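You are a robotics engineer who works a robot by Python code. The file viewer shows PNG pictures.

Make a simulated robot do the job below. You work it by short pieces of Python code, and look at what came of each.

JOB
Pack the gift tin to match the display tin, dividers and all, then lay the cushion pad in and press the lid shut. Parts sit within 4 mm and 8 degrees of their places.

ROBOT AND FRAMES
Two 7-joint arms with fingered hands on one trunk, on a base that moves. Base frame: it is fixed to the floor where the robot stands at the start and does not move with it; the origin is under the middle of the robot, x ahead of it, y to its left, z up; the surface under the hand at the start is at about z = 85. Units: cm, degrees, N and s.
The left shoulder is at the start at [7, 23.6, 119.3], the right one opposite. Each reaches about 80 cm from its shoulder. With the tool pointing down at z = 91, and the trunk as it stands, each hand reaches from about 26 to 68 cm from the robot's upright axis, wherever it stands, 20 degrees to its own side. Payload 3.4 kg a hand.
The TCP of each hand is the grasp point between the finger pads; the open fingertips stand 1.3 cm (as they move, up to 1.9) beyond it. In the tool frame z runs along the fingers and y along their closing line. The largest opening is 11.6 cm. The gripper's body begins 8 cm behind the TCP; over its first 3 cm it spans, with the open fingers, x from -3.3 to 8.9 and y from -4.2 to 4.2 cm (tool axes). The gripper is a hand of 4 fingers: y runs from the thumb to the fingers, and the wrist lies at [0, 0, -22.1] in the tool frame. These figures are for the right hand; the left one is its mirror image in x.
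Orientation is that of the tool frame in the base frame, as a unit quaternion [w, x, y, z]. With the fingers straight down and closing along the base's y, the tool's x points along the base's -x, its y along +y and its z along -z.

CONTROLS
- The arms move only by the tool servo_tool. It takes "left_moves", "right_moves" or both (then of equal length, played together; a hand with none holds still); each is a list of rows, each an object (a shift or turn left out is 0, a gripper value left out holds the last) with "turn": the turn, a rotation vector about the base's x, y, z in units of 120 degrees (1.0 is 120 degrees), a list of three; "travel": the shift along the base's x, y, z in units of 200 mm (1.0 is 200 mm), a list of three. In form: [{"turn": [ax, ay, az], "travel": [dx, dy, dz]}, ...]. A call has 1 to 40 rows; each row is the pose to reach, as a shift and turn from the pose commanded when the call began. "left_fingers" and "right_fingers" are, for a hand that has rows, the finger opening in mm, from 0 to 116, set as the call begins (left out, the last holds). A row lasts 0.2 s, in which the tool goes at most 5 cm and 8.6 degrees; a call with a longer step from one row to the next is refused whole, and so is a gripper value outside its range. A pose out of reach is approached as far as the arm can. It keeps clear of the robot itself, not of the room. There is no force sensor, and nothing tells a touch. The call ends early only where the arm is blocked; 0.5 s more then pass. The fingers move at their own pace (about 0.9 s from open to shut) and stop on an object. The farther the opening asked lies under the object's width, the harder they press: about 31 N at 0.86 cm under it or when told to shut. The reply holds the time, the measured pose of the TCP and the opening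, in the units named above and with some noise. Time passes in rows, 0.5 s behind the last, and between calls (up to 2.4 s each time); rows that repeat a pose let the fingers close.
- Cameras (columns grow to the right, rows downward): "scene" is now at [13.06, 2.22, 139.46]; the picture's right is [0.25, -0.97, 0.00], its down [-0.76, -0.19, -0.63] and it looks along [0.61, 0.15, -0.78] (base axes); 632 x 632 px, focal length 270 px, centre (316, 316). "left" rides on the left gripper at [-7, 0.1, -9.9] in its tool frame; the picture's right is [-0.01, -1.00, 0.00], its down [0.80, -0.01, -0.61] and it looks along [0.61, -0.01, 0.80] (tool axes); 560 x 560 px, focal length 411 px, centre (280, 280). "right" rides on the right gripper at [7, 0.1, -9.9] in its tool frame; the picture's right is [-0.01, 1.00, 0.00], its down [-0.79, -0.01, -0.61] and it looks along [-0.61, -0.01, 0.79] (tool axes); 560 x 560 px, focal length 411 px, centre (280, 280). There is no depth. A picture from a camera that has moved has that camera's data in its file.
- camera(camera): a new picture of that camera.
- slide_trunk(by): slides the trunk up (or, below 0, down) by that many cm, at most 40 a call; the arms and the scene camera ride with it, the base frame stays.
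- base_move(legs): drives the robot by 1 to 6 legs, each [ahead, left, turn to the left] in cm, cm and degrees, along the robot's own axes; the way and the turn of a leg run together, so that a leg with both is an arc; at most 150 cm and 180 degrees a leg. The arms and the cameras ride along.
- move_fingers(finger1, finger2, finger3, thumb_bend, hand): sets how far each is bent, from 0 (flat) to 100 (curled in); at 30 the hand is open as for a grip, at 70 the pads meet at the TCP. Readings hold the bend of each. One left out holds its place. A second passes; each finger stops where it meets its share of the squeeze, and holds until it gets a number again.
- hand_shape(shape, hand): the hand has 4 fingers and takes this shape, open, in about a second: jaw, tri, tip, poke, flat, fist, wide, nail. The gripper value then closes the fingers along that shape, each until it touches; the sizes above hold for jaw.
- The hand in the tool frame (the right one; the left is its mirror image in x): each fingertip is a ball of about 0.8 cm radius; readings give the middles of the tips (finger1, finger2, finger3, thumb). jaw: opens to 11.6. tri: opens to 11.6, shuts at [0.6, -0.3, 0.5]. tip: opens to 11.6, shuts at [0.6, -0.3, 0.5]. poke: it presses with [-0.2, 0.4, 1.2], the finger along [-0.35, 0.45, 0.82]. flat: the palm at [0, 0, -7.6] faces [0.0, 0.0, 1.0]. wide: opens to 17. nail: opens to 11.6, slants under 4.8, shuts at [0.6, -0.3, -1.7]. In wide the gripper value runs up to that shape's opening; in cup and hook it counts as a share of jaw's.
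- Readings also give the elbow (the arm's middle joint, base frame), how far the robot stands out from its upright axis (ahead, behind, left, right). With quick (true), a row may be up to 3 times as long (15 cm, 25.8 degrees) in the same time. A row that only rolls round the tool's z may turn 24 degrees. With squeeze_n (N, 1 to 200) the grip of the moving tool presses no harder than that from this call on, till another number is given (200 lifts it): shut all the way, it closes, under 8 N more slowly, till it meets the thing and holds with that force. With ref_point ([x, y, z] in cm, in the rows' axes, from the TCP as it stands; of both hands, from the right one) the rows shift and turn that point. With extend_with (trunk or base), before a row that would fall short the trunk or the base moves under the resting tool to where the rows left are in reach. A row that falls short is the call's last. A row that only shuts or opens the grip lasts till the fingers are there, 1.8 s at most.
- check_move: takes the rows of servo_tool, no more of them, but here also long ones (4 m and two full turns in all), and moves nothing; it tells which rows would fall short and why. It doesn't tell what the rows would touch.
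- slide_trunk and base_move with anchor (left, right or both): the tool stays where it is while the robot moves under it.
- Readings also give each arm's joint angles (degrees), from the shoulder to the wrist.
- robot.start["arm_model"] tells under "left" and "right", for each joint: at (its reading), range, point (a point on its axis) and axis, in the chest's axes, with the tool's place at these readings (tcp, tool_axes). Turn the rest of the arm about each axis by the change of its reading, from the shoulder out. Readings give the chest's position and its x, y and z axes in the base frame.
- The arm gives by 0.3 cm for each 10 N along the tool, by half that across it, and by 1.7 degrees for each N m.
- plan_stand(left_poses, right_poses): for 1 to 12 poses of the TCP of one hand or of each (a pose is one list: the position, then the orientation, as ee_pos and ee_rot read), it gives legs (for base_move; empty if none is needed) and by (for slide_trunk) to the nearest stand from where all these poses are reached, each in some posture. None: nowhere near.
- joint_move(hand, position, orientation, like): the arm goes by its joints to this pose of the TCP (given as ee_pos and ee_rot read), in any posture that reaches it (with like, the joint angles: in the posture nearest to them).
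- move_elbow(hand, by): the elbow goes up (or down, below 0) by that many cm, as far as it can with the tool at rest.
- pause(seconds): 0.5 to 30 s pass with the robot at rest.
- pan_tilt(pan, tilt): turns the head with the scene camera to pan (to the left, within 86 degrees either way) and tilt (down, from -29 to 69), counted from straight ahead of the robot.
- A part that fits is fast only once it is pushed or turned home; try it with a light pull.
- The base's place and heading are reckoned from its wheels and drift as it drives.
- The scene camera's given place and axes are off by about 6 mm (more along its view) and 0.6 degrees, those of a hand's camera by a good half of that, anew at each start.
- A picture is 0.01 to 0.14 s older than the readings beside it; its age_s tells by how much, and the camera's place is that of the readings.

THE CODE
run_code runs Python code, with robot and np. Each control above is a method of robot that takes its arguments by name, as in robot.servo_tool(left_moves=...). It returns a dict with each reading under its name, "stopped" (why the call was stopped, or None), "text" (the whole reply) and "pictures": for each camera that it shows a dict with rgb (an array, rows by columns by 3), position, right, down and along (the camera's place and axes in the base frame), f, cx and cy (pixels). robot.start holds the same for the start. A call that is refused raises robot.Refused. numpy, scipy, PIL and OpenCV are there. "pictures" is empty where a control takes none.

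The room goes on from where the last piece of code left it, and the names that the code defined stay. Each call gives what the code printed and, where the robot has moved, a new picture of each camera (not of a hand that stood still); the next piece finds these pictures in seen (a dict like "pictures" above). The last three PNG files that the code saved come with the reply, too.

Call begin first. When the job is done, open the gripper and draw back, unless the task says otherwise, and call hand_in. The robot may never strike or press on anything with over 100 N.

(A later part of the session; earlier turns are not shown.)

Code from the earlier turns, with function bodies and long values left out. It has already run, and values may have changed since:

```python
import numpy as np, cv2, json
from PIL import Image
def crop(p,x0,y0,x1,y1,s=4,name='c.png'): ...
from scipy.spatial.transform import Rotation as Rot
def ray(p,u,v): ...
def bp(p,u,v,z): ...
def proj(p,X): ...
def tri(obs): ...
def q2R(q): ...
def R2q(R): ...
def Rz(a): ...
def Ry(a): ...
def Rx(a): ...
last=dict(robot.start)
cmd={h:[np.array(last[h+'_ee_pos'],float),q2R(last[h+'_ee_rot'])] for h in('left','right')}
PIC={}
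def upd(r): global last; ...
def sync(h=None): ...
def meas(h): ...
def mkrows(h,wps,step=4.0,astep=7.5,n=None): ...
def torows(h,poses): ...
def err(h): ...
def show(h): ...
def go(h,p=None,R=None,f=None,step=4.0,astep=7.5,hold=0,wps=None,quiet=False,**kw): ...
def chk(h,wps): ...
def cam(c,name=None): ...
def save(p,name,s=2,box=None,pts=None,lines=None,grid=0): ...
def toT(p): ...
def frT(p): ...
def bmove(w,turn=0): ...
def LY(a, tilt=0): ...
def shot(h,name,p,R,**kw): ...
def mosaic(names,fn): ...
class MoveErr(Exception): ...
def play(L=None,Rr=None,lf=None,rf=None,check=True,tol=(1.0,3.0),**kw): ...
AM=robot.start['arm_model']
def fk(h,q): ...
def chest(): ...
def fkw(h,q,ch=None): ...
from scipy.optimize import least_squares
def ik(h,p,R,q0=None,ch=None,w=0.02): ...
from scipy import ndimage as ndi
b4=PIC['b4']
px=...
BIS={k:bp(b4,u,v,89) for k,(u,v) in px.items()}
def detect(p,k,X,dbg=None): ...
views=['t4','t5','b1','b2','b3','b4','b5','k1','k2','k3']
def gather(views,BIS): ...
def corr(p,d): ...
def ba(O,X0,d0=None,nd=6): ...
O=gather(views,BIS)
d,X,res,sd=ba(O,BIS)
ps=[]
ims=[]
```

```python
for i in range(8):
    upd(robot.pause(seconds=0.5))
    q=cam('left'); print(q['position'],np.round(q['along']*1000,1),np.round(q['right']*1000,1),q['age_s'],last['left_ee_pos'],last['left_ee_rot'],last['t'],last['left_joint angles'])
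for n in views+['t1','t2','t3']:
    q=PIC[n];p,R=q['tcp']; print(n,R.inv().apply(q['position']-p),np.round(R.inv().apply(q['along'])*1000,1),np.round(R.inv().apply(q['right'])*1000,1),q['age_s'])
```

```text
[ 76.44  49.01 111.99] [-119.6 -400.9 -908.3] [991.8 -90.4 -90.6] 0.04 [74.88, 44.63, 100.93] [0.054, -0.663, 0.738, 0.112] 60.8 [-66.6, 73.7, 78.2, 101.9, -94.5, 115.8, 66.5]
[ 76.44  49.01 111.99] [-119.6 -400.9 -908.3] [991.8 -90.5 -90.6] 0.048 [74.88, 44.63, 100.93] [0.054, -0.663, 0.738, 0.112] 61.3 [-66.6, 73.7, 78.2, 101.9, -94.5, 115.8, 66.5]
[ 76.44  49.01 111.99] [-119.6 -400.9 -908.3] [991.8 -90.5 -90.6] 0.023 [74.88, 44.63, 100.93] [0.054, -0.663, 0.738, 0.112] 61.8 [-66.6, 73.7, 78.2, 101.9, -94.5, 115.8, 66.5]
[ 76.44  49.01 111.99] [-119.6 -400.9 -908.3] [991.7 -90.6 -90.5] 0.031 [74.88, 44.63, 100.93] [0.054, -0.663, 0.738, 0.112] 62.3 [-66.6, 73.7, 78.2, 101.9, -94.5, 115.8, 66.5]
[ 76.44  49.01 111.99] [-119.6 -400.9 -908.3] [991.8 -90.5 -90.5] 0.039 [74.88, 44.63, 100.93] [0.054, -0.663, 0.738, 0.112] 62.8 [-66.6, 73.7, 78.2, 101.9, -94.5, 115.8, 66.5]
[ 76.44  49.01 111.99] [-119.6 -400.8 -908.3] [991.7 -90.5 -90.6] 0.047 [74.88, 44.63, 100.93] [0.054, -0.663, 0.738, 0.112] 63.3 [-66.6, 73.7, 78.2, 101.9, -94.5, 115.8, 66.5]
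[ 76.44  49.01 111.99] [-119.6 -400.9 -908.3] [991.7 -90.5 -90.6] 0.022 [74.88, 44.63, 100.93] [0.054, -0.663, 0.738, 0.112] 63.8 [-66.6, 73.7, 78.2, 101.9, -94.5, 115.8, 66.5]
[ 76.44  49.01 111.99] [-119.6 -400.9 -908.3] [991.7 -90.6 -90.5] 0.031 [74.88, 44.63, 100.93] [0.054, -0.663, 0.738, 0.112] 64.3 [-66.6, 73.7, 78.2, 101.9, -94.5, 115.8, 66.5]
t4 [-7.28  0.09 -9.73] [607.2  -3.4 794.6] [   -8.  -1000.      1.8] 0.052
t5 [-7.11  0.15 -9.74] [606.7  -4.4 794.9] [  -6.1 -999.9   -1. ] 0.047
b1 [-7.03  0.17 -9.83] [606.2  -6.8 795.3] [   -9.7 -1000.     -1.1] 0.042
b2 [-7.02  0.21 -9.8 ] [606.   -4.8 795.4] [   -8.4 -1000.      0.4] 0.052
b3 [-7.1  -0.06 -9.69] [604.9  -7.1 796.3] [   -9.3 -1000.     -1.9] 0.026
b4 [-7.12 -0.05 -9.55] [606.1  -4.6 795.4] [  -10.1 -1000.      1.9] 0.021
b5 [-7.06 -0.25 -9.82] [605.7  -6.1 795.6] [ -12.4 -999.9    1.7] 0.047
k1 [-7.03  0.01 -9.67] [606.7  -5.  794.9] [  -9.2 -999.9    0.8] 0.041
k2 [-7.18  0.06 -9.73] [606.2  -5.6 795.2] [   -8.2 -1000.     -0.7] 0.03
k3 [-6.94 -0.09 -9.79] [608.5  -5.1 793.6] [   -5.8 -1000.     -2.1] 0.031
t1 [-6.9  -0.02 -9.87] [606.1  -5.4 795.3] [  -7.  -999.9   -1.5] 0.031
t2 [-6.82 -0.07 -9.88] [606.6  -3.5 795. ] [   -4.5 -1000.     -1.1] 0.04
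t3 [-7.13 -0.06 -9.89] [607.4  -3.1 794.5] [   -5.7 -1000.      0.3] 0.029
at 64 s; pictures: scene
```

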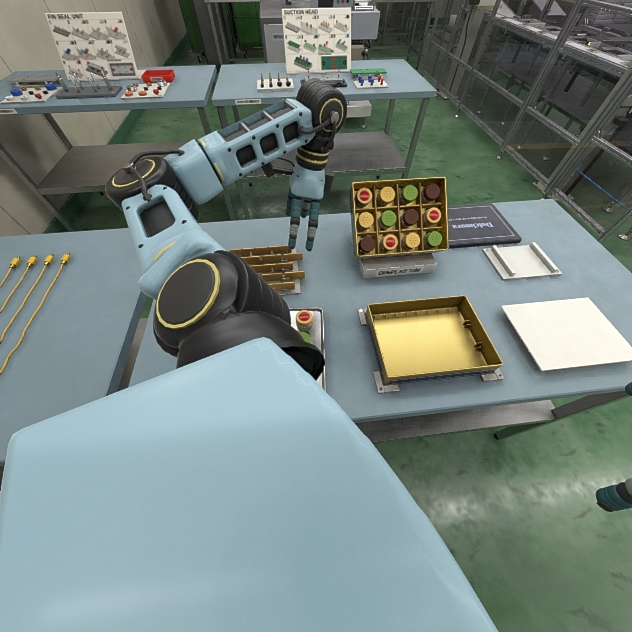

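```python
allv=views+['t1','t2','t3']
mp=np.mean([PIC[n]['tcp'][1].inv().apply(PIC[n]['position']-PIC[n]['tcp'][0]) for n in allv],0)
mR=Rot.concatenate([PIC[n]['tcp'][1].inv()*Rot.from_matrix(np.array([PIC[n]['right'],PIC[n]['down'],PIC[n]['along']]).T) for n in allv]).mean()
print(mp,mR.as_matrix())
def fromtcp(q,p,R):
    M=(R*mR).as_matrix(); q=dict(q); q.update(position=p+R.apply(mp),right=M[:,0],down=M[:,1],along=M[:,2]); return q
for n in allv: PIC[n+'_t']=fromtcp(PIC[n],*PIC[n]['tcp'])
BIS0={k:bp(b4,u,v,89) for k,(u,v) in px.items()}
O=gather(views,BIS0)
for suf in('','_t'):
    O2=[(n+suf,k,uv) for n,k,uv in O]
    d,X,res,sd=ba(O2,BIS0); print(suf,d,sd,res.std(),X['G1'])
    for n in views: 
        rr=res[[o[0]==n for o in O]]
        if len(rr): print('  ',n,len(rr),rr.mean(0),rr.std(0))
for n in allv:
    q=PIC[n]; t=PIC[n+'_t']; print(n,q['position']-t['position'],np.degrees((Rot.from_matrix(np.array([q['right'],q['down'],q['along']]).T)*Rot.from_matrix(np.array([t['right'],t['down'],t['along']]).T).inv()).as_rotvec()))
```

```text
[-7.06  0.01 -9.77] [[-0.01  0.8   0.61]
 [-1.   -0.01 -0.01]
 [-0.   -0.61  0.8 ]]
 [-0.05  0.44 -0.41 -0.09  0.28 -0.57] [0.12 0.15 0.19 0.14 0.17 0.13] 0.6830960657019154 [60.19 53.75 89.73]
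   t4 2 [-0.34 -0.45] [0.05 0.06]
   t5 8 [-0.   0.3] [0.23 0.11]
   b1 11 [-0.02 -0.16] [0.11 0.13]
   b2 10 [ 0.09 -0.39] [0.22 0.21]
   b3 9 [0.15 1.25] [0.19 0.24]
   b4 11 [-0.42  0.58] [0.16 0.47]
   b5 11 [ 0.36 -1.45] [0.45 0.52]
   k2 1 [0.35 0.8 ] [0. 0.]
_t [ 0.09  0.41  0.24  0.54  0.27 -0.39] [0.14 0.19 0.17 0.17 0.21 0.22] 0.773729061310428 [59.93 53.76 88.86]
   t4 2 [ 0.02 -0.05] [0.08 0.01]
   t5 8 [-0.36  0.02] [0.22 0.13]
   b1 11 [ 0.77 -0.57] [0.27 0.26]
   b2 10 [-1.5   0.16] [0.23 0.22]
   b3 9 [0.52 0.3 ] [0.31 0.2 ]
   b4 11 [-1.34  0.18] [0.55 0.12]
   b5 11 [ 0.8  -0.21] [0.44 0.13]
   k2 1 [0.66 1.08] [0. 0.]
t4 [ 0.06 -0.23 -0.04] [ 0.04 -0.12 -0.  ]
t5 [ 0.14 -0.07 -0.03] [ 0.02  0.04 -0.11]
b1 [0.16 0.   0.06] [-0.01  0.06  0.1 ]
b2 [0.14 0.16 0.04] [-0.01 -0.04  0.02]
b3 [ 0.03 -0.07 -0.08] [-0.12 -0.1   0.07]
b4 [ 0.11 -0.08 -0.19] [ 0.08 -0.04  0.15]
b5 [ 0.06 -0.25  0.06] [ 0.08 -0.03  0.26]
k1 [-0.01 -0.01 -0.1 ] [0.01 0.05 0.07]
k2 [ 0.13 -0.05 -0.02] [-0.03  0.01  0.01]
k3 [ 0.08 -0.13 -0.02] [-0.16 -0.06 -0.14]
t1 [ 0.01 -0.16  0.1 ] [ 0.02 -0.08 -0.06]
t2 [ 0.05 -0.25  0.11] [-0.01 -0.05 -0.2 ]
t3 [ 0.07 -0.07  0.12] [ 0.03  0.06 -0.13]
at 64 s; pictures: none, as the robot has not moved
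```

```python
r=upd(robot.move_elbow(hand='left',by=12)); sync('left'); show('left'); print(last['left_elbow'])
go('left',[76,53,105],LY(90))
print(last['left_elbow'])
```

```text
left t 64.8 pos [ 74.88  44.63 100.93] err [0. 0. 0.] [0. 0. 0.] open 11.57 J [-66.6, 73.7, 78.2, 101.9, -94.5, 115.8, 66.5]
[64.69, 67.47, 116.76]
Traceback (most recent call last):
  File "code18", line 3, in <module>
    go('left',[76,53,105],LY(90))
    ~~^^^^^^^^^^^^^^^^^^^^^^^^^^^
  File "code3", line 66, in go
    r=play(L=rows,lf=f,**kw) if h=='left' else play(Rr=rows,rf=f,**kw)
      ~~~~^^^^^^^^^^^^^^^^^^
  File "code13", line 17, in play
    if 'every row is in reach' not in c['text']: raise MoveErr(c['text'])
                                                 ^^^^^^^^^^^^^^^^^^^^^^^^
MoveErr: left hand would fall short: row 1, 2, 3 (row 1: joint 1, 6 at its end (1 is at the shoulder); short by 2.2 cm and 3.0 degrees; another posture of the arm reaches the last pose; with extend_with the robot looks for a place from which the rows are in reach)
left fingertips at the last pose, as now bent (base frame): [[69.7, 55.8, 104.5], [69.2, 52.0, 104.5], [82.3, 50.5, 104.5], [82.8, 54.3, 104.5]]
at 65 s; pictures: scene
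```

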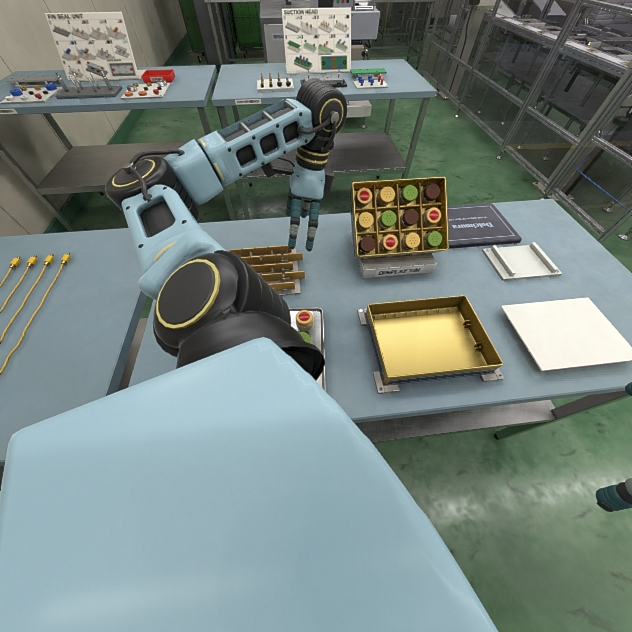

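```python
def simj(h,q1):
    q0=np.array(last[h+'_joint angles'])
    for s in np.linspace(0,1,9):
        p,R,pts=fkw(h,q0+(q1-q0)*s); print(round(s,2),p,R.apply([0,0,1]),'elbow',pts[3])
q1=ik('left',np.array([76,53,106]),LY(90),q0=[30,120,-65,110,-70,75,55]); print(q1); simj('left',q1[0])
```

```text
(array([ 64.1 , 134.53, -65.43, 109.45, -71.4 ,  89.09,  49.21]), np.float64(0.00041604239718580913), np.float64(12.474369406025147), array([ 56.65,  76.55, 127.71]))
0.0 [ 74.65  44.93 101.09] [-0.07  0.23 -0.97] elbow [ 64.62  67.38 116.57]
0.12 [ 71.45  38.8  100.7 ] [-0.05  0.2  -0.98] elbow [ 65.87  63.6  116.92]
0.25 [ 69.2   34.85 101.78] [-0.    0.19 -0.98] elbow [ 66.5   60.75 119.07]
0.38 [ 68.58  33.23 103.61] [ 0.07  0.19 -0.98] elbow [ 66.44  59.47 122.37]
0.5 [ 69.7   33.84 105.77] [ 0.15  0.19 -0.97] elbow [ 65.69  60.1  126.  ]
0.62 [ 72.04  36.62 107.89] [ 0.19  0.19 -0.96] elbow [ 64.26  62.62 129.07]
0.75 [ 74.6   41.37 109.27] [ 0.18  0.18 -0.97] elbow [ 62.21  66.7  130.76]
0.88 [ 76.22  47.34 108.92] [ 0.12  0.12 -0.99] elbow [ 59.63  71.65 130.42]
1.0 [ 76.  53. 106.] [-0.  0. -1.] elbow [ 56.65  76.55 127.71]
at 65 s; pictures: none, as the robot has not moved
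```

```python
upd(robot.slide_trunk(by=20)); sync(); show('left')
q1=ik('left',np.array([76,52,122]),LY(90),q0=[30,120,-65,110,-70,75,55]); print(q1)
r=upd(robot.joint_move(hand='left',position=[76,52,122],orientation=R2q(LY(90)),like=[float(a) for a in q1[0]])); sync(); show('left'); print(last['left_elbow'])
```

```text
left t 67.6 pos [ 74.9   44.73 120.78] err [0. 0. 0.] [0. 0. 0.] open 11.57 J [-66.2, 73.3, 77.3, 102.2, -94.8, 115.3, 66.6]
(array([ 62.36, 132.92, -71.4 , 111.24, -73.54,  81.36,  50.66]), np.float64(0.00042750272799255585), np.float64(14.079839572780287), array([ 57.35,  75.82, 147.91]))
left t 71.3 pos [ 75.91  51.88 122.01] err [0. 0. 0.] [0. 0. 0.] open 11.57 J [59.4, 134.3, -70.6, 112.0, -71.7, 79.1, 50.0]
[56.95, 75.72, 149.11]
at 71 s; pictures: scene, right, left
```

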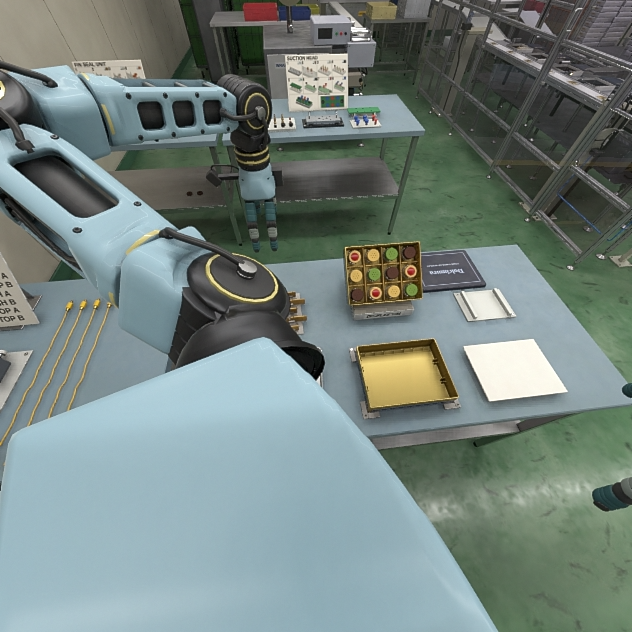

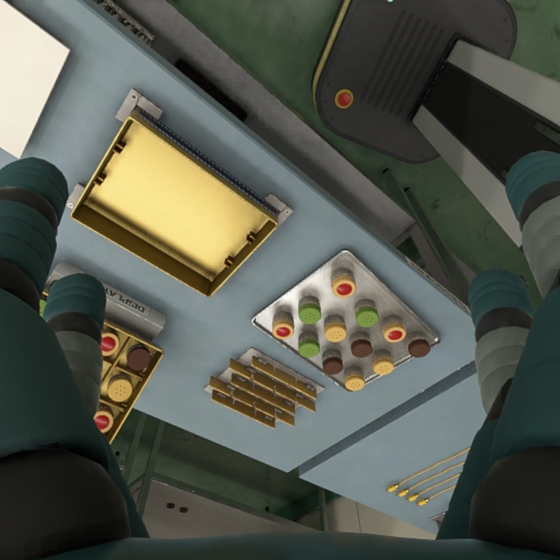

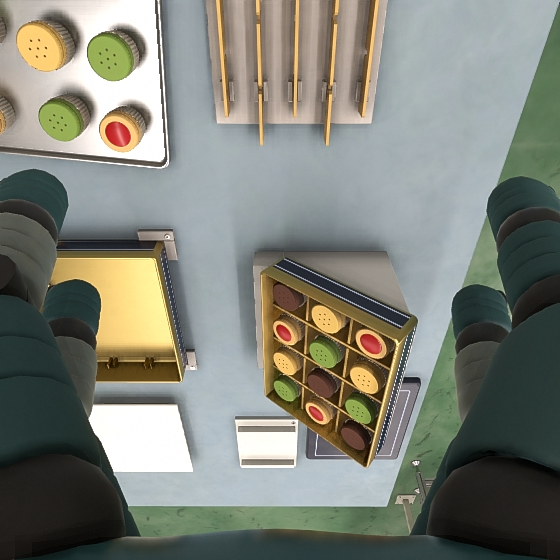

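```python
def snap(h,name):
    q=cam(h,name); q['tcp']=meas(h); q['cmd']=(cmd[h][0].copy(),cmd[h][1]); q['J']=list(last[h+'_joint angles']); q['chest']=chest(); q['tips']=last[h+'_fingertips']; q['base']=last['robot x, y, heading']; return q
def shot(h,name,p,R,**kw):
    go(h,p,R,hold=3,quiet=True,**kw); return snap(h,name)
snap('left','h1')
upd(robot.slide_trunk(by=-20)); sync(); show('left'); print(last['chest position'])
shot('left','k4',[77,58,100],LY(90)); show('left')
shot('left','k5',[78,53,98],LY(90,-20)); show('left')
shot('left','k6',[83,53,99],LY(0)); show('left')
shot('left','k7',[72,54,99],LY(175)); show('left')
mosaic(['k4','k5','k6','k7'],'a.png')
```

```text
left t 74.5 pos [ 76.02  51.89 101.93] err [0. 0. 0.] [0. 0. 0.] open 11.57 J [59.7, 134.1, -70.8, 112.0, -72.0, 79.2, 50.1]
[14.85, 58.31, 119.56]
left t 75.8 pos [ 76.92  58.   100.  ] err [-0.08  0.    0.  ] [0.09 0.08 0.5 ] open 11.57 J [61.8, 140.9, -79.6, 110.8, -72.2, 75.2, 40.5]
left t 77.1 pos [77.88 53.11 98.13] err [-0.12  0.11  0.13] [ 0.23 -0.06  0.23] open 11.57 J [46.5, 121.5, -66.7, 106.3, -83.9, 87.0, 59.4]
left t 80.8 pos [82.91 53.05 99.01] err [-0.09  0.05  0.01] [-0.01 -0.11  0.19] open 11.57 J [60.6, 124.5, -75.7, 94.0, -74.4, 78.4, -49.3]
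left t 87.0 pos [71.95 54.   99.08] err [-0.05  0.    0.08] [0.48 0.18 0.14] open 11.57 J [41.6, 145.2, -73.0, 122.8, -62.3, 59.5, 131.7]
at 87 s; pictures: scene, right, left, a.png
```

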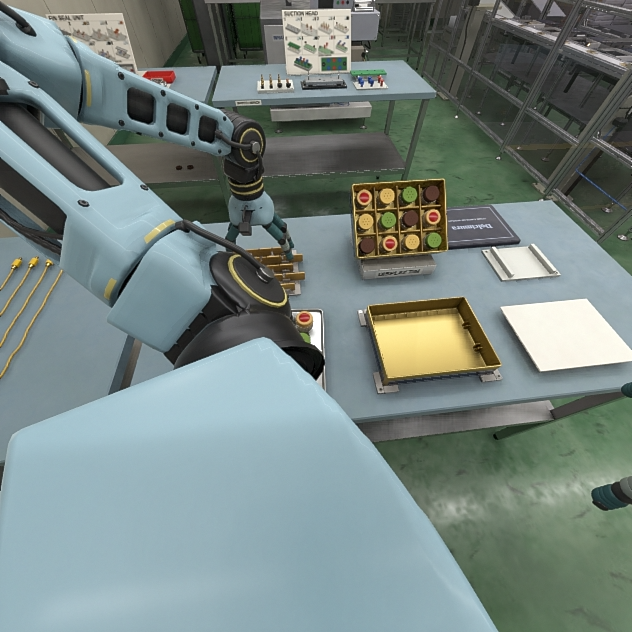

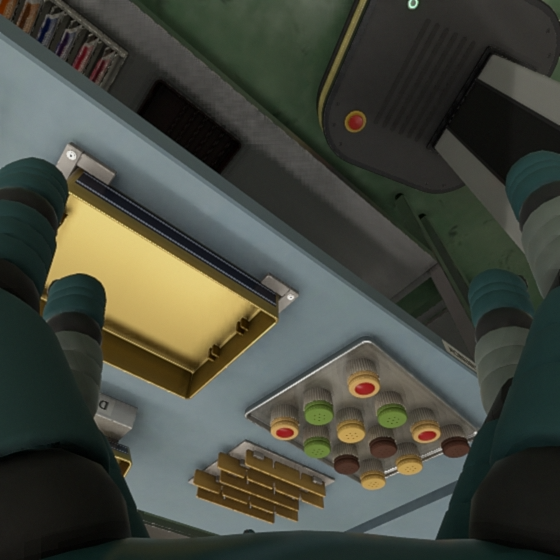

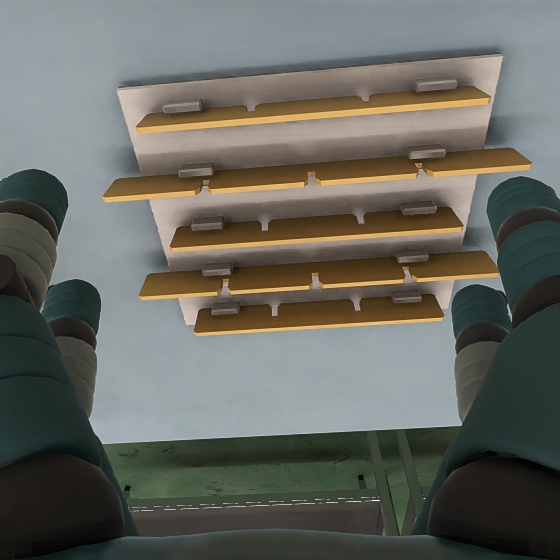

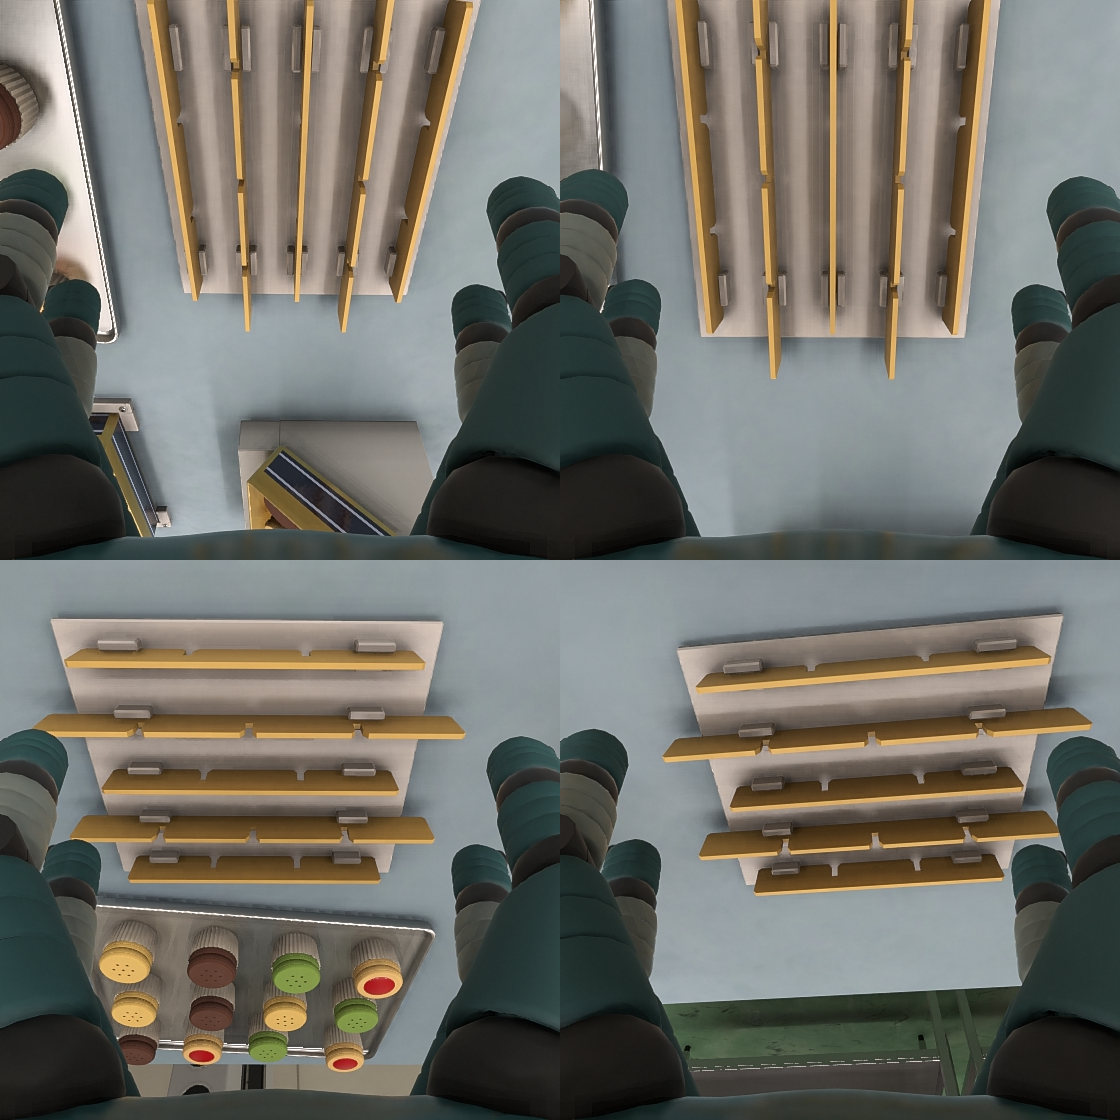

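```python
def camR(q): 
    return Rot.from_matrix(np.array([q['right'],q['down'],q['along']]).T)
def setcam(q,pos,R):
    M=R.as_matrix(); q=dict(q); q.update(position=pos,right=M[:,0],down=M[:,1],along=M[:,2]); return q
MOUNT={'left':(mp,mR)}
WOFF={'left':np.array([0.08,-0.10,0.0])}
def avgcam(q,h='left'):
    mp_,mR_=MOUNT[h]; p,R=q['tcp']
    pos=0.5*(q['position']-WOFF[h]+p+R.apply(mp_)); Rm=Rot.concatenate([camR(q),R*mR_]).mean()
    return setcam(q,pos,Rm)
man={'k7':dict(pNR=(118,87),pNL=(502,55),S1r=(137,130),S1l=(489,100),L1r=(104,199),L1l=(531,166),S2r=(171,248),S2l=(462,228),L2r=(139,297),S3r=(195,333),S3l=(443,319)),
 'k6':dict(pFL=(51,59),pFR=(443,62),S3r=(424,106),S3l=(65,103),L2r=(465,175),S2r=(399,232),S2l=(103,231),L1r=(435,279),L1l=(71,276),S1r=(380,320),S1l=(129,319)),
 'k4':dict(S1r=(196,301),L1r=(248,331),S2r=(297,301),L2r=(343,332),S3r=(399,302)),
 'k5':dict(S1r=(149,334),L1r=(214,379),S2r=(273,334),L2r=(332,379),S3r=(395,334),pNR=(142,336),pFR=(405,337)),
 'k3':dict(S1r=(214,142),L1r=(273,195),S2r=(336,145),L2r=(393,200),S3r=(463,150),pNR=(199,160),pFR=(473,168)),
 'h1':dict(L1r=(262,144),L2r=(327,145),pNR=(217,123),pFR=(372,124),scFL=(169,238)),
 'k1':dict(L1l=(80,80),S1l=(77,160),S2l=(167,89),S3l=(272,3),S1r=(252,353),L1r=(311,357),S2r=(330,307),L2r=(392,311),S3r=(421,256),pNL=(58,152),pFR=(434,243),pNR=(254,353)),
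 't3':dict(scFL=(60,37),scFR=(437,41)),'t4':dict(scFR=(133,20),scNR=(415,22)),'b2':dict(scFL=(404,41),pNR=(159,119)),'b1':dict(scFL=(187,134)),
 'b3':dict(pNL=(40,97),pNR=(352,76),scFL=(547,180)),'b4':dict(pNL=(175,151),pNR=(467,131),L1l=(125,68),L1r=(522,39),S1l=(183,128),S1r=(464,109))}
def patches(items,fn,w=12,s=6,cols=8):
    ims=[]
    for n,k,uv in items:
        u,v=uv; M=np.float32([[s,0,-(u-w)*s+(s-1)/2],[0,s,-(v-w)*s+(s-1)/2]])
        im=cv2.warpAffine(PIC[n]['rgb'] if isinstance(n,str) else n['rgb'],M,(2*w*s,2*w*s),flags=cv2.INTER_CUBIC)
        cv2.drawMarker(im,(w*s,w*s),(255,0,255),cv2.MARKER_CROSS,9,1); cv2.putText(im,(n if isinstance(n,str) else '')+' '+k,(2,12),0,.4,(0,0,255),1); ims.append(im)
    while len(ims)%cols: ims.append(ims[0]*0)
    Image.fromarray(np.vstack([np.hstack(ims[i:i+cols]) for i in range(0,len(ims),cols)])).save(fn)
OM=[(n,k,np.array(uv,float)) for n,dd in man.items() for k,uv in dd.items()]
views=['t4','t5','b1','b2','b3','b4','b5','k1','k2','k3','k6','h1']
O=gather(views,BIS0)
def ba2(O,X0,h='left',sp=0.05,sr=0.06,d0=None,fixd=False):
    ks=sorted({o[1] for o in O}); ns=sorted({o[0] for o in O}); A={n:avgcam(PIC[n],h) for n in ns}
    idx={n:[i for i,o in enumerate(O) if o[0]==n] for n in ns}; ki=np.array([ks.index(o[1]) for o in O]); UV=np.array([o[2] for o in O]); W=np.array([o[3] for o in O])[:,None]
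    d0=np.zeros(6) if d0 is None else d0
    def f(x):
        d=x[:6]; e=x[6:6+6*len(ns)].reshape(-1,6); X=x[6+6*len(ns):].reshape(-1,3); r=np.zeros((len(O),2))
        for j,n in enumerate(ns): r[idx[n]]=proj(corr(A[n],d+e[j]),X[ki[idx[n]]])-UV[idx[n]]
        return np.r_[(r/W).ravel(),(e/[sp,sp,sp,sr,sr,sr]).ravel(),(d-d0)/(1e-4 if fixd else .35)]
    s=least_squares(f,np.r_[d0,np.zeros(6*len(ns)),np.concatenate([X0[k] for k in ks])],loss='soft_l1',f_scale=2)
    cov=np.linalg.inv(s.jac.T@s.jac)
    return s.x[:6],dict(zip(ks,s.x[6+6*len(ns):].reshape(-1,3))),s.fun[:2*len(O)].reshape(-1,2)*W,np.sqrt(np.diag(cov))[:6],dict(zip(ns,s.x[6:6+6*len(ns)].reshape(-1,6)))
X0=dict(BIS0)
for n,k,uv in OM: X0.setdefault(k,bp(PIC[n],*uv,88.5 if k[0] in 'SL' else 85.5))
cnt={k:sum(o[1]==k for o in OM) for k in X0}
OA=[o+(0.25,) for o in O]+[o+(0.8,) for o in OM if cnt[o[1]]>1]
dL,X,res,sd,E=ba2(OA,X0); print(dL,sd,res.std())
for k in X: print(k,X[k],toT(X[k]))
print({n:E[n] for n in E})
print([(o[0],o[1],r) for o,r in zip(OA,res) if np.abs(r).max()>1.3])
```

```text
[-0.04  0.05  0.06  0.2   0.27 -0.31] [0.04 0.08 0.13 0.06 0.07 0.06] 0.5732083892272807
B1 [61.56 60.65 88.8 ] [54.3  67.23 88.8 ]
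B2 [54.7  62.07 88.79] [47.33 67.87 88.79]
B3 [48.65 71.15 88.77] [40.28 76.2  88.77]
G1 [60.14 53.79 88.81] [53.66 60.25 88.81]
G2 [53.05 48.7  88.81] [47.19 54.39 88.81]
G3 [48.02 57.55 88.8 ] [41.2  62.61 88.8 ]
L1l [75.69 66.97 87.89] [67.62 75.1  87.89]
L1r [73.29 44.04 88.  ] [67.84 52.06 88.  ]
L2r [80.23 43.33 88.  ] [74.8  52.14 88.  ]
R1 [58.74 46.92 88.73] [53.05 53.27 88.73]
R2 [48.18 64.28 88.73] [40.59 69.32 88.73]
R3 [45.02 49.76 88.76] [39.1  54.53 88.76]
S1l [71.9  64.46 87.8 ] [64.14 72.18 87.8 ]
S1r [70.1  47.28 87.99] [64.3  54.91 87.99]
S2l [78.83 63.66 88.04] [71.12 72.17 88.04]
S2r [77.04 46.59 87.98] [71.27 55.01 87.98]
S3l [85.77 62.9  88.18] [78.1  72.21 88.18]
S3r [84.   45.88 88.01] [78.27 55.09 88.01]
Y1 [62.98 67.5  88.79] [54.94 74.2  88.79]
Y2 [56.13 68.93 88.78] [47.96 74.84 88.78]
Y3 [54.04 55.27 88.8 ] [47.44 61.03 88.8 ]
pFR [85.34 44.4  85.47] [79.77 53.78 85.47]
pNL [70.53 65.86 85.53] [62.62 73.42 85.53]
pNR [68.49 46.07 85.4 ] [62.84 53.53 85.4 ]
scFL [59.5  32.71 85.94] [55.42 39.23 85.94]
scFR [56.89  7.29 85.86] [55.7  13.69 85.86]
{'b1': array([ 0.02, -0.03,  0.01,  0.01,  0.01, -0.01]), 'b2': array([-0.02, -0.01, -0.06,  0.  , -0.03,  0.06]), 'b3': array([ 0.04,  0.03, -0.01, -0.04,  0.05, -0.  ]), 'b4': array([-0.05,  0.05,  0.03, -0.02, -0.05, -0.03]), 'b5': array([ 0.03, -0.06,  0.03,  0.03,  0.03, -0.02]), 'h1': array([ 0.02, -0.02,  0.02,  0.01,  0.02,  0.04]), 'k1': array([-0.04,  0.03, -0.08, -0.01, -0.03, -0.03]), 'k2': array([ 0.01, -0.01,  0.  ,  0.01,  0.  , -0.01]), 'k3': array([-0.01,  0.01, -0.04, -0.  ,  0.  , -0.01]), 'k4': array([-0.03,  0.02,  0.01, -0.02, -0.02,  0.01]), 'k5': array([ 0.04, -0.03,  0.03,  0.02,  0.02,  0.01]), 'k6': array([ 0.  ,  0.01, -0.01, -0.03, -0.03,  0.08]), 'k7': array([-0.  ,  0.03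,  0.04, -0.01,  0.01, -0.02]), 't3': array([-0.03,  0.01, -0.03,  0.01, -0.02, -0.02]), 't4': array([ 0.02, -0.02,  0.02,  0.03,  0.03, -0.  ]), 't5': array([ 0.01, -0.01,  0.01,  0.01,  0.02, -0.03])}
[('k7', 'pNR', array([-0.82,  1.51])), ('k6', 'S1l', array([-0.28, -2.07])), ('k5', 'S1r', array([ 1.89, -0.44])), ('k3', 'S1r', array([-2.19,  0.14])), ('k3', 'S3r', array([ 2.54, -0.75])), ('h1', 'L1r', array([-0.13,  1.35])), ('k1', 'S1l', array([-0.79,  2.72])), ('k1', 'S3r', array([-1.33, -0.37])), ('k1', 'pNR', array([-5.84, -0.36]))]
at 87 s; pictures: none, as the robot has not moved
```

```python
CAL={'left':dL}
def C(n,h='left'):
    q=PIC[n] if isinstance(n,str) else n
    e=E.get(n,0) if isinstance(n,str) else 0
    return corr(avgcam(q,h),CAL[h]+e)
def samp(img,P):
    return ndi.map_coordinates(img,[P[...,1]-.5,P[...,0]-.5],order=1,mode='nearest')
def fingermask(q):
    im=q['rgb'].astype(float)
    m=((im[...,0]<0.72*im[...,2])&(im[...,1]>0.85*im[...,2])&(im.max(2)<140))
    m=ndi.binary_opening(m,iterations=2)
    m|=ndi.binary_opening(im.max(2)<40,iterations=4)
    m[525:]=True
    return ndi.binary_dilation(m,iterations=5)
def edgepts(q,A,B,feat,inside,w=5,n=25,mask=None,thr=5,mode='edge'):
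    # returns points on the edge where feat falls from 'inside' side to the other
    out=[]; A=np.array(A);B=np.array(B)
    for s in np.linspace(0,1,n):
        X=A+(B-A)*s
        if (X-q['position'])@q['along']<2: continue
        u=proj(q,X); t=proj(q,X+(B-A)*1e-3)-u; t/=np.linalg.norm(t); nn=np.array([-t[1],t[0]])
        if (proj(q,X+np.array(inside)*.05)-u)@nn>0: nn=-nn
        if not(w+3<u[0]<q['rgb'].shape[1]-w-3 and w+3<u[1]<q['rgb'].shape[0]-w-3): continue
        if mask is not None and mask[int(u[1]),int(u[0])]: continue
        ks=np.arange(-w,w+.01,.25)
        pr=np.mean([samp(feat,u+ks[:,None]*nn+t*o) for o in(-2,-1,0,1,2)],0)
        g=-ndi.gaussian_filter1d(pr,2.5,order=1)*4 if mode=='edge' else ndi.gaussian_filter1d(pr,2)-np.median(pr)
        i=np.argmax(g)
        if i<2 or i>len(g)-3 or g[i]<thr: continue
        di=(g[i-1]-g[i+1])/(2*(g[i-1]-2*g[i]+g[i+1])); out.append(u+nn*(ks[i]+di*.25))
    return np.array(out).reshape(-1,2)
def linedist(q,A,B,P):
    o=q['position']; n=np.cross(np.array(A)-o,np.array(B)-o); l=np.array([n@q['right'],n@q['down'],n@q['along']*q['f']]); l/=np.linalg.norm(l[:2])
    return (P[:,0]-q['cx'])*l[0]+(P[:,1]-q['cy'])*l[1]+l[2]
def rect(x,m=1.0):
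    cx,cy,ya,W,L,z=x; R=Rz(ya); c=np.array([cx,cy,z]); T=lambda a,b:c+R.apply([a,b,0])
    return [(T(-W/2,-L/2+m),T(-W/2,L/2-m),R.apply([1,0,0])),(T(W/2,-L/2+m),T(W/2,L/2-m),R.apply([-1,0,0])),(T(-W/2+m,-L/2),T(W/2-m,-L/2),R.apply([0,1,0])),(T(-W/2+m,L/2),T(W/2-m,L/2),R.apply([0,-1,0]))]
def gold(q):
    im=q['rgb'].astype(float); return im[...,0]-im[...,2]
def fitrect(cams,x0,featf=gold,free=(0,1,2,3,4,5),ws=(10,5,3),thr=5,m=1.0,verbose=True):
    x=np.array(x0,float); free=list(free)
    F=[featf(q) for q in cams]; Ms=[fingermask(q) for q in cams]
    for w in ws:
        obs=[]
        for q,f,M in zip(cams,F,Ms):
            for i,(A,B,ins) in enumerate(rect(x,m)):
                # only edges whose outer side face is hidden (true silhouette of the top)
                if (q['position']-A)@ins<0.3: continue
                P=edgepts(q,A,B,f,ins,w=w,mask=M,thr=thr)
                if len(P)>2: obs.append((q,i,P))
        def fun(y):
            xx=x.copy(); xx[free]=y; r=rect(xx,m); return np.concatenate([linedist(q,r[i][0],r[i][1],P) for q,i,P in obs])
        s=least_squares(fun,x[free],loss='soft_l1',f_scale=.7); x[free]=s.x
    if verbose:
        r=rect(x,m); print([(i,len(P),round(float(np.median(linedist(q,r[i][0],r[i][1],P))),1)) for q,i,P in obs])
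    return x
cams=[C(n) for n in['t1','t2','t3','t4','t5','b1','h1']]
print(bp(C('t4'),137,41,89.6),bp(C('t4'),412,43,89.6),bp(C('t4'),185,315,89.6),bp(C('t4'),364,316,89.6))
TIN=fitrect(cams,[48.7,21.1,-6.3,18,23.8,89.6]); print(TIN)
def TP(a,b,z): return np.array([TIN[0],TIN[1],z])+Rz(TIN[2]).apply([a,b,0])
ls=[(A,B) for A,B,_ in rect(TIN,0)]+[(TP(s*2.9,-11.6,85.5),TP(s*2.9,11.6,85.5)) for s in(-1,1)]
save(C('t2'),'a.png',5,(170,180,390,280),lines=ls,grid=20); save(C('b1'),'b.png',5,(250,70,470,160),lines=ls,grid=20); save(C('t3'),'c.png',4,(40,100,180,250),lines=ls,grid=20)
```

```text
[55.86  8.2  89.6 ] [38.24 10.   89.6 ] [58.34 31.75 89.6 ] [40.65 33.64 89.6 ]
[(0, 25, 0.0), (1, 25, 0.7), (2, 25, 1.2), (0, 13, -1.0), (1, 13, -0.1), (2, 25, 0.2), (0, 25, 0.4), (2, 25, -0.9), (3, 25, -0.0), (0, 25, -0.2), (1, 25, 0.1), (3, 25, -0.3), (0, 17, 0.4), (1, 16, -0.5), (3, 25, 0.4), (0, 4, -0.2), (1, 6, -0.4), (3, 25, 0.0), (2, 20, -0.0)]
[48.32 20.98 -5.83 18.13 23.97 89.54]
at 87 s; pictures: a.png, b.png, c.png
```

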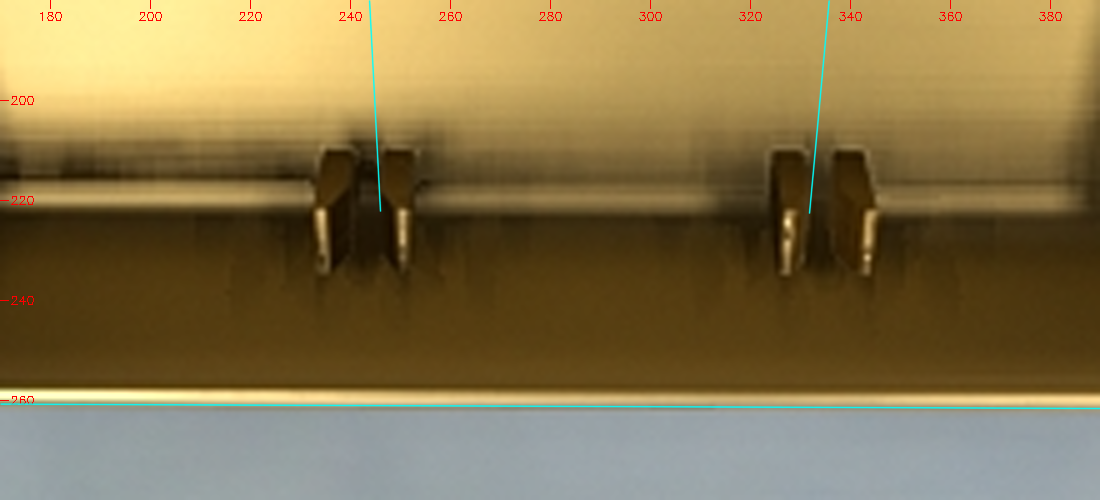

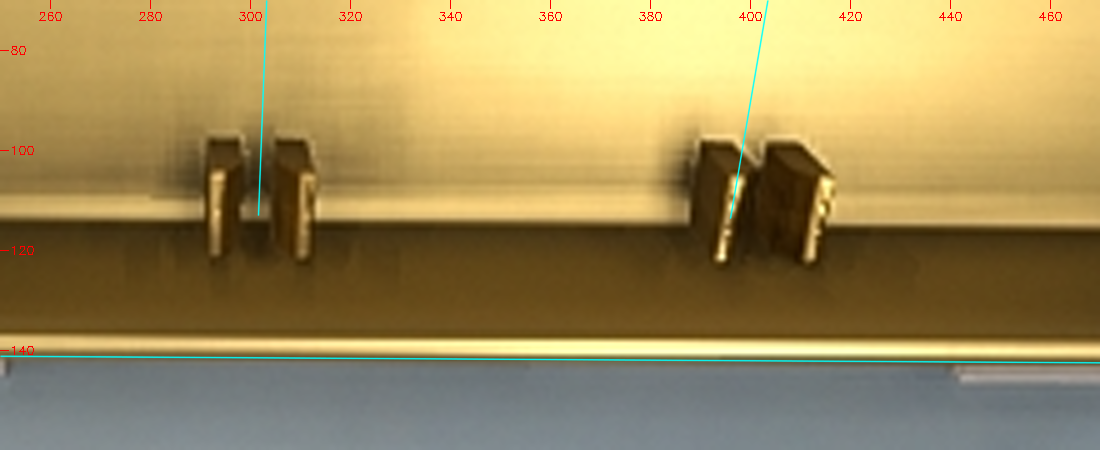

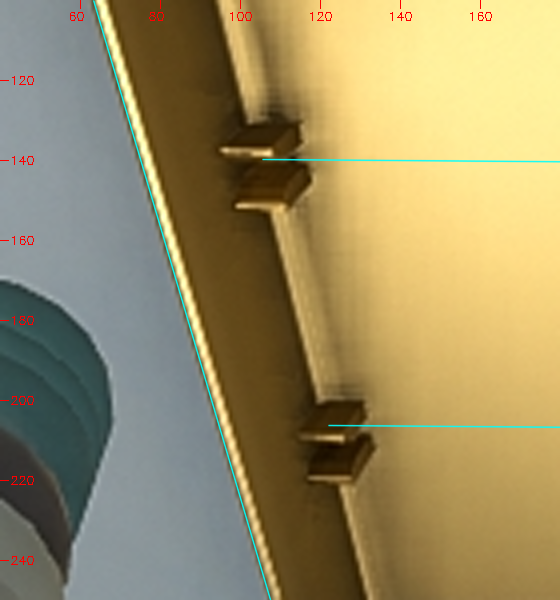

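```python
def inTin(X): 
    X=np.array(X); v=Rz(-TIN[2]).apply(X-np.array([TIN[0],TIN[1],0])); return v
for z in(85.3,85.5):
    print([inTin(bp(C(n),u,v,z)) for n,u,v in[('t2',244,210),('t2',334.5,210),('b1',302,97.5),('b1',401,98)]])
print('guide top wall end',tri([(C('b1'),293,121.5),(C('t3'),95,137.5)]),inTin(tri([(C('b1'),293,121.5),(C('t3'),95,137.5)])[0]),inTin(tri([(C('b1'),310.5,121.5),(C('t3'),99,151.5)])[0]),inTin(tri([(C('b1'),293.5,104.5),(C('t3'),105,137.5)])[0]))
# divider top faces: ridge fit
def yel(q):
    im=q['rgb'].astype(float); return im[...,0]+im[...,1]-1.5*im[...,2]
DIV={}
for k in['S1','L1','S2','L2','S3']:
    A=X[k+'r'].copy(); Lk=17.25 if k[0]=='S' else 23.05
    B=A+Rz(-6).apply([0,Lk,0]); A[2]=B[2]=88.0
    x=np.array([A[0],B[0],88.0])
    for w in(6,4):
        obs=[]
        for n in['k3','k4','k5','h1','k1','b5','k6','k7']:
            q=C(n); f=yel(q); M=fingermask(q)
            a=np.r_[x[0],A[1],x[2]];b=np.r_[x[1],B[1],x[2]]; dn=np.cross(b-a,[0,0,1]);dn/=np.linalg.norm(dn)
            sd_=np.sign((q['position']-a)@dn)
            for s in(-1,1):
                if s==sd_ and abs((q['position']-a)@dn)>0.3: continue
                a2=a+s*dn*.15+(b-a)*.04;b2=b+s*dn*.15-(b-a)*.04
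                P=edgepts(q,a2,b2,f,-s*dn,w=w,mask=M,n=40,thr=15)
                if len(P)>4: obs.append((n,q,s,P))
        def fun(y):
            a=np.r_[y[0],A[1],y[2]];b=np.r_[y[1],B[1],y[2]]
            return np.concatenate([linedist(q,a+s*dn*y[3]/2,b+s*dn*y[3]/2,P) for n,q,s,P in obs])
        s_=least_squares(fun,np.r_[x,.3],loss='soft_l1',f_scale=.7); x=s_.x[:3]
    a=np.r_[x[0],A[1],x[2]];b=np.r_[x[1],B[1],x[2]]
    DIV[k]=((a+b)/2,np.degrees(np.arctan2(-(b-a)[0],(b-a)[1])))
    print(k,DIV[k],s_.x[3],np.median(np.abs(s_.fun)),toT(DIV[k][0]))
q=C('k7')
for k,us in dict(L1=[(104,199),(205.5,192),(312,184.5),(421,174.5),(531,166)]).items(): print(k,[toT(bp(q,u,v,88.0)) for u,v in us])
q=C('k6')
for k,us in dict(L1=[(435,279),(346,279),(253,279),(162,278),(71,276)]).items(): print(k,[toT(bp(q,u,v,88.0)) for u,v in us])
save(C('k7'),'a.png',5,(90,90,330,260),grid=20)
save(C('k2'),'b.png',4,(130,260,420,480),grid=20)
```

```text
[array([ -3.01, -10.79,  85.3 ]), array([  3.03, -10.76,  85.3 ]), array([ 2.91, 10.76, 85.3 ]), array([-3.09, 10.75, 85.3 ])]
[array([ -2.99, -10.68,  85.5 ]), array([  3.  , -10.66,  85.5 ]), array([ 2.92, 10.71, 85.5 ]), array([-3.04, 10.7 , 85.5 ])]
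guide top wall end (array([52.98, 32.35, 86.76]), [array([-0.2,  0.5]), array([0.4, 0.2])]) [ 3.48 11.78 86.76] [ 2.45 11.73 86.84] [ 3.53 10.84 87.  ]
S1 (array([70.96, 55.85, 88.21]), np.float64(-5.819543979163367)) 0.3156917684481078 0.2131590622132009 [64.18 63.53 88.21]
L1 (array([74.44, 55.5 , 88.16]), np.float64(-5.799100853204313)) 0.34767357478484123 0.13292691137266832 [67.68 63.57 88.16]
S2 (array([77.91, 55.16, 88.2 ]), np.float64(-5.78527979789912)) 0.30896251408543834 0.22874948522317595 [71.16 63.63 88.2 ]
L2 (array([81.39, 54.79, 88.22]), np.float64(-5.783460168979026)) 0.2768716173814248 0.31788133789127215 [74.66 63.65 88.22]
S3 (array([84.87, 54.45, 88.23]), np.float64(-5.80673000587417)) 0.25543362378780404 0.3085102628403078 [78.16 63.71 88.23]
L1 [array([67.84, 52.06, 88.  ]), array([67.83, 57.71, 88.  ]), array([67.81, 63.52, 88.  ]), array([67.65, 69.34, 88.  ]), array([67.59, 75.09, 88.  ])]
L1 [array([67.89, 52.03, 88.  ]), array([67.8 , 57.67, 88.  ]), array([67.7 , 63.56, 88.  ]), array([67.68, 69.31, 88.  ]), array([67.75, 75.01, 88.  ])]
at 87 s; pictures: a.png, b.png
```

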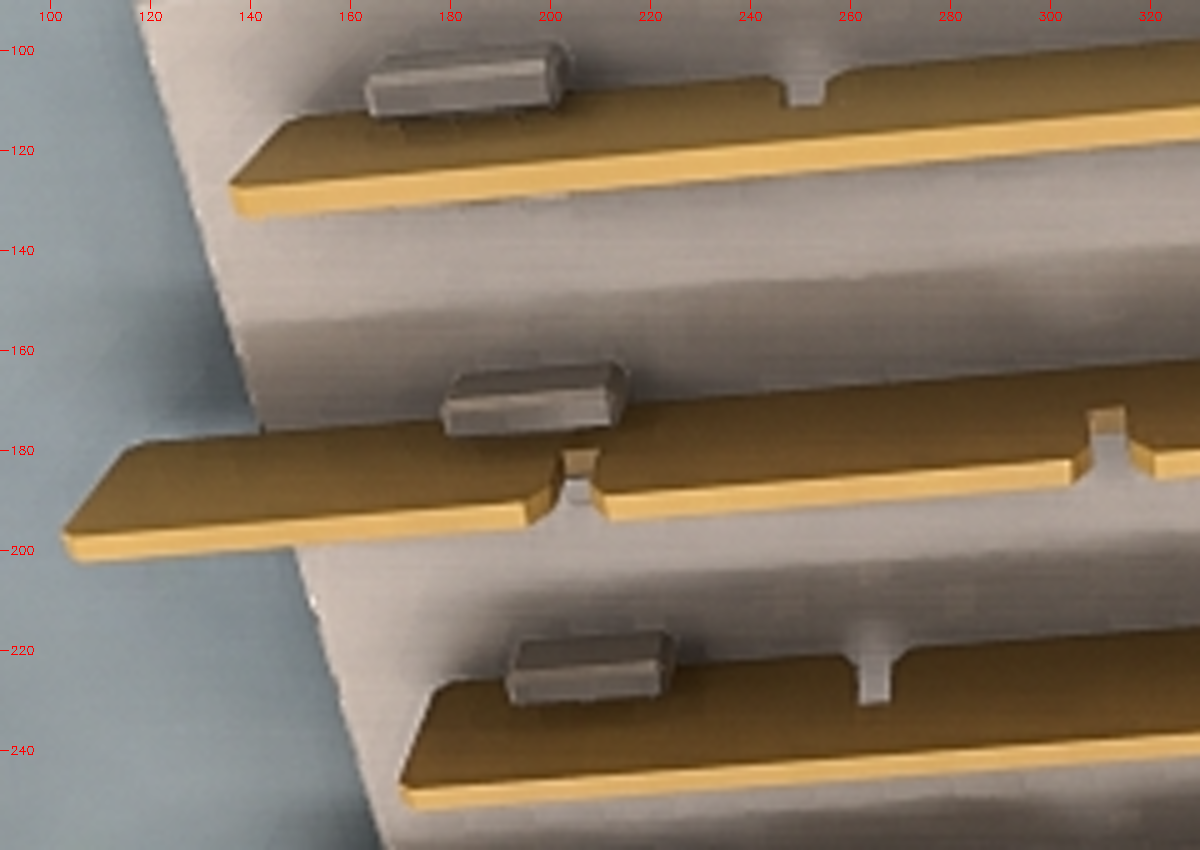

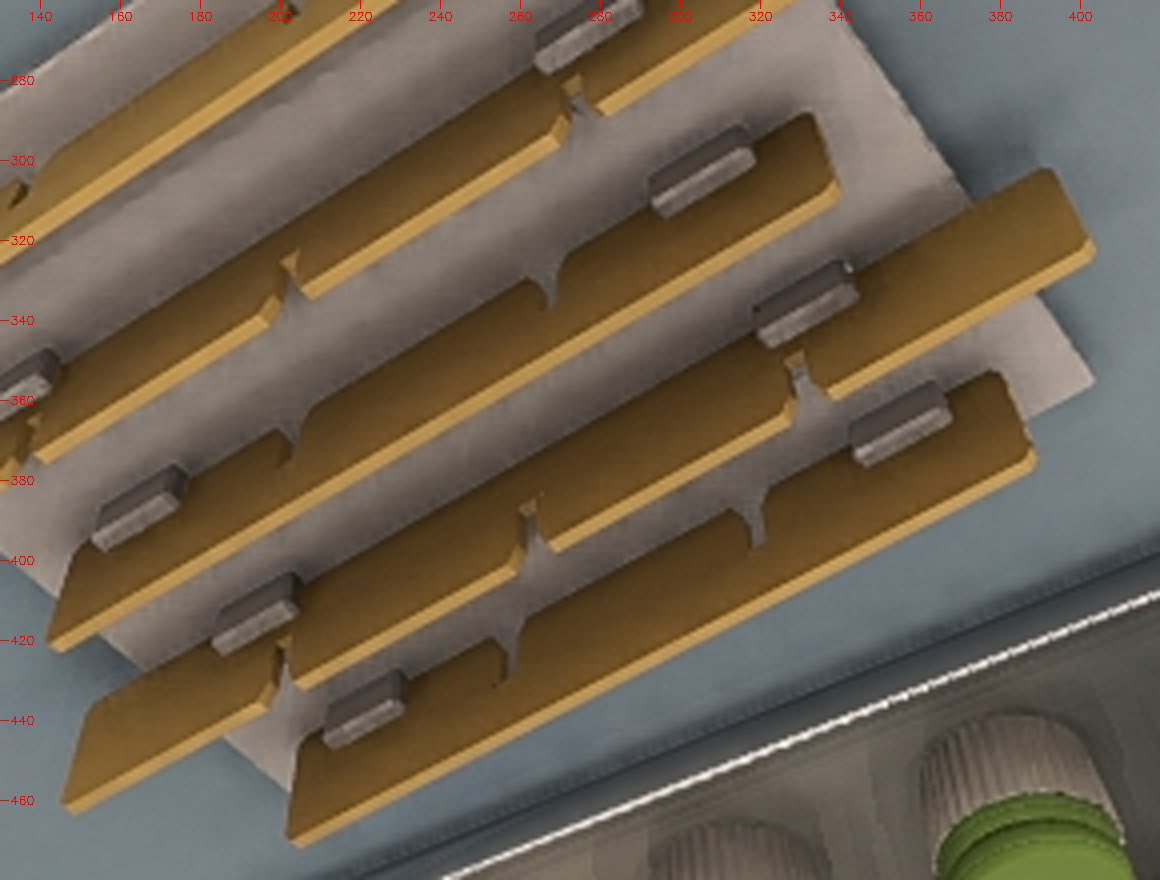

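```python
TH=-5.8
def settle(h,p=None,R=None,n=2,tolp=0.06,tolr=0.15,verbose=True):
    """closed-loop correction on the averaged pose reading"""
    p=cmd[h][0].copy() if p is None else np.array(p,float); R=cmd[h][1] if R is None else R
    for i in range(n+1):
        pm,Rm=est(h)
        e=p-pm; er=(R*Rm.inv())
        if i==n or(np.linalg.norm(e)<tolp and np.degrees(er.magnitude())<tolr): break
        cmd[h]=[pm,Rm]; play(**{('L' if h=='left' else 'Rr'):[(p,R)]*2},check=False)
    cmd[h]=[p,R]
    if verbose: print('settled',pm,'err',-e,-np.degrees(er.as_rotvec()))
def est(h):
    q=cam(h); p,R=meas(h)
    if h not in MOUNT: return p,R
    mp_,mR_=MOUNT[h]; R2=camR(q)*mR_.inv(); Rm=Rot.concatenate([R,R2]).mean()
    return 0.5*(p+q['position']-WOFF[h]-Rm.apply(mp_)),Rm
c=DIV['L1'][0]
go('left',[c[0],c[1],94],LY(90),f=16,hold=3)
settle('left')
q=snap('left','g0'); print(last['left_fingertips'],last['left_opening'],last['left_bend'])
save(C(q),'a.png',2,grid=50,lines=[(c+frT([0,-11.5,0]),c+frT([0,11.5,0]))],pts=[cmd['left'][0]+cmd['left'][1].apply(t) for t in last['left_fingertips']])
s=cam('scene'); save(s,'b.png',6,(200,170,340,310))
```

```text
left t 90.1 pos [74.43 55.52 94.11] err [-0.01  0.02  0.11] [-0.16  0.01  0.05] open 1.63 J [54.3, 137.4, -85.1, 116.9, -74.3, 61.0, 47.9]
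settled [74.51 55.5  93.99] err [ 0.07 -0.   -0.01] [ 0.53  0.02 -0.18]
[[-1.89, 1.58, 0.43], [1.92, 1.61, 0.44], [1.86, -1.62, 0.46], [-1.91, -1.59, 0.49]] 1.63 [65.0, 65.0, 65.0, 65.0]
at 91 s; pictures: scene, left, a.png, b.png
```

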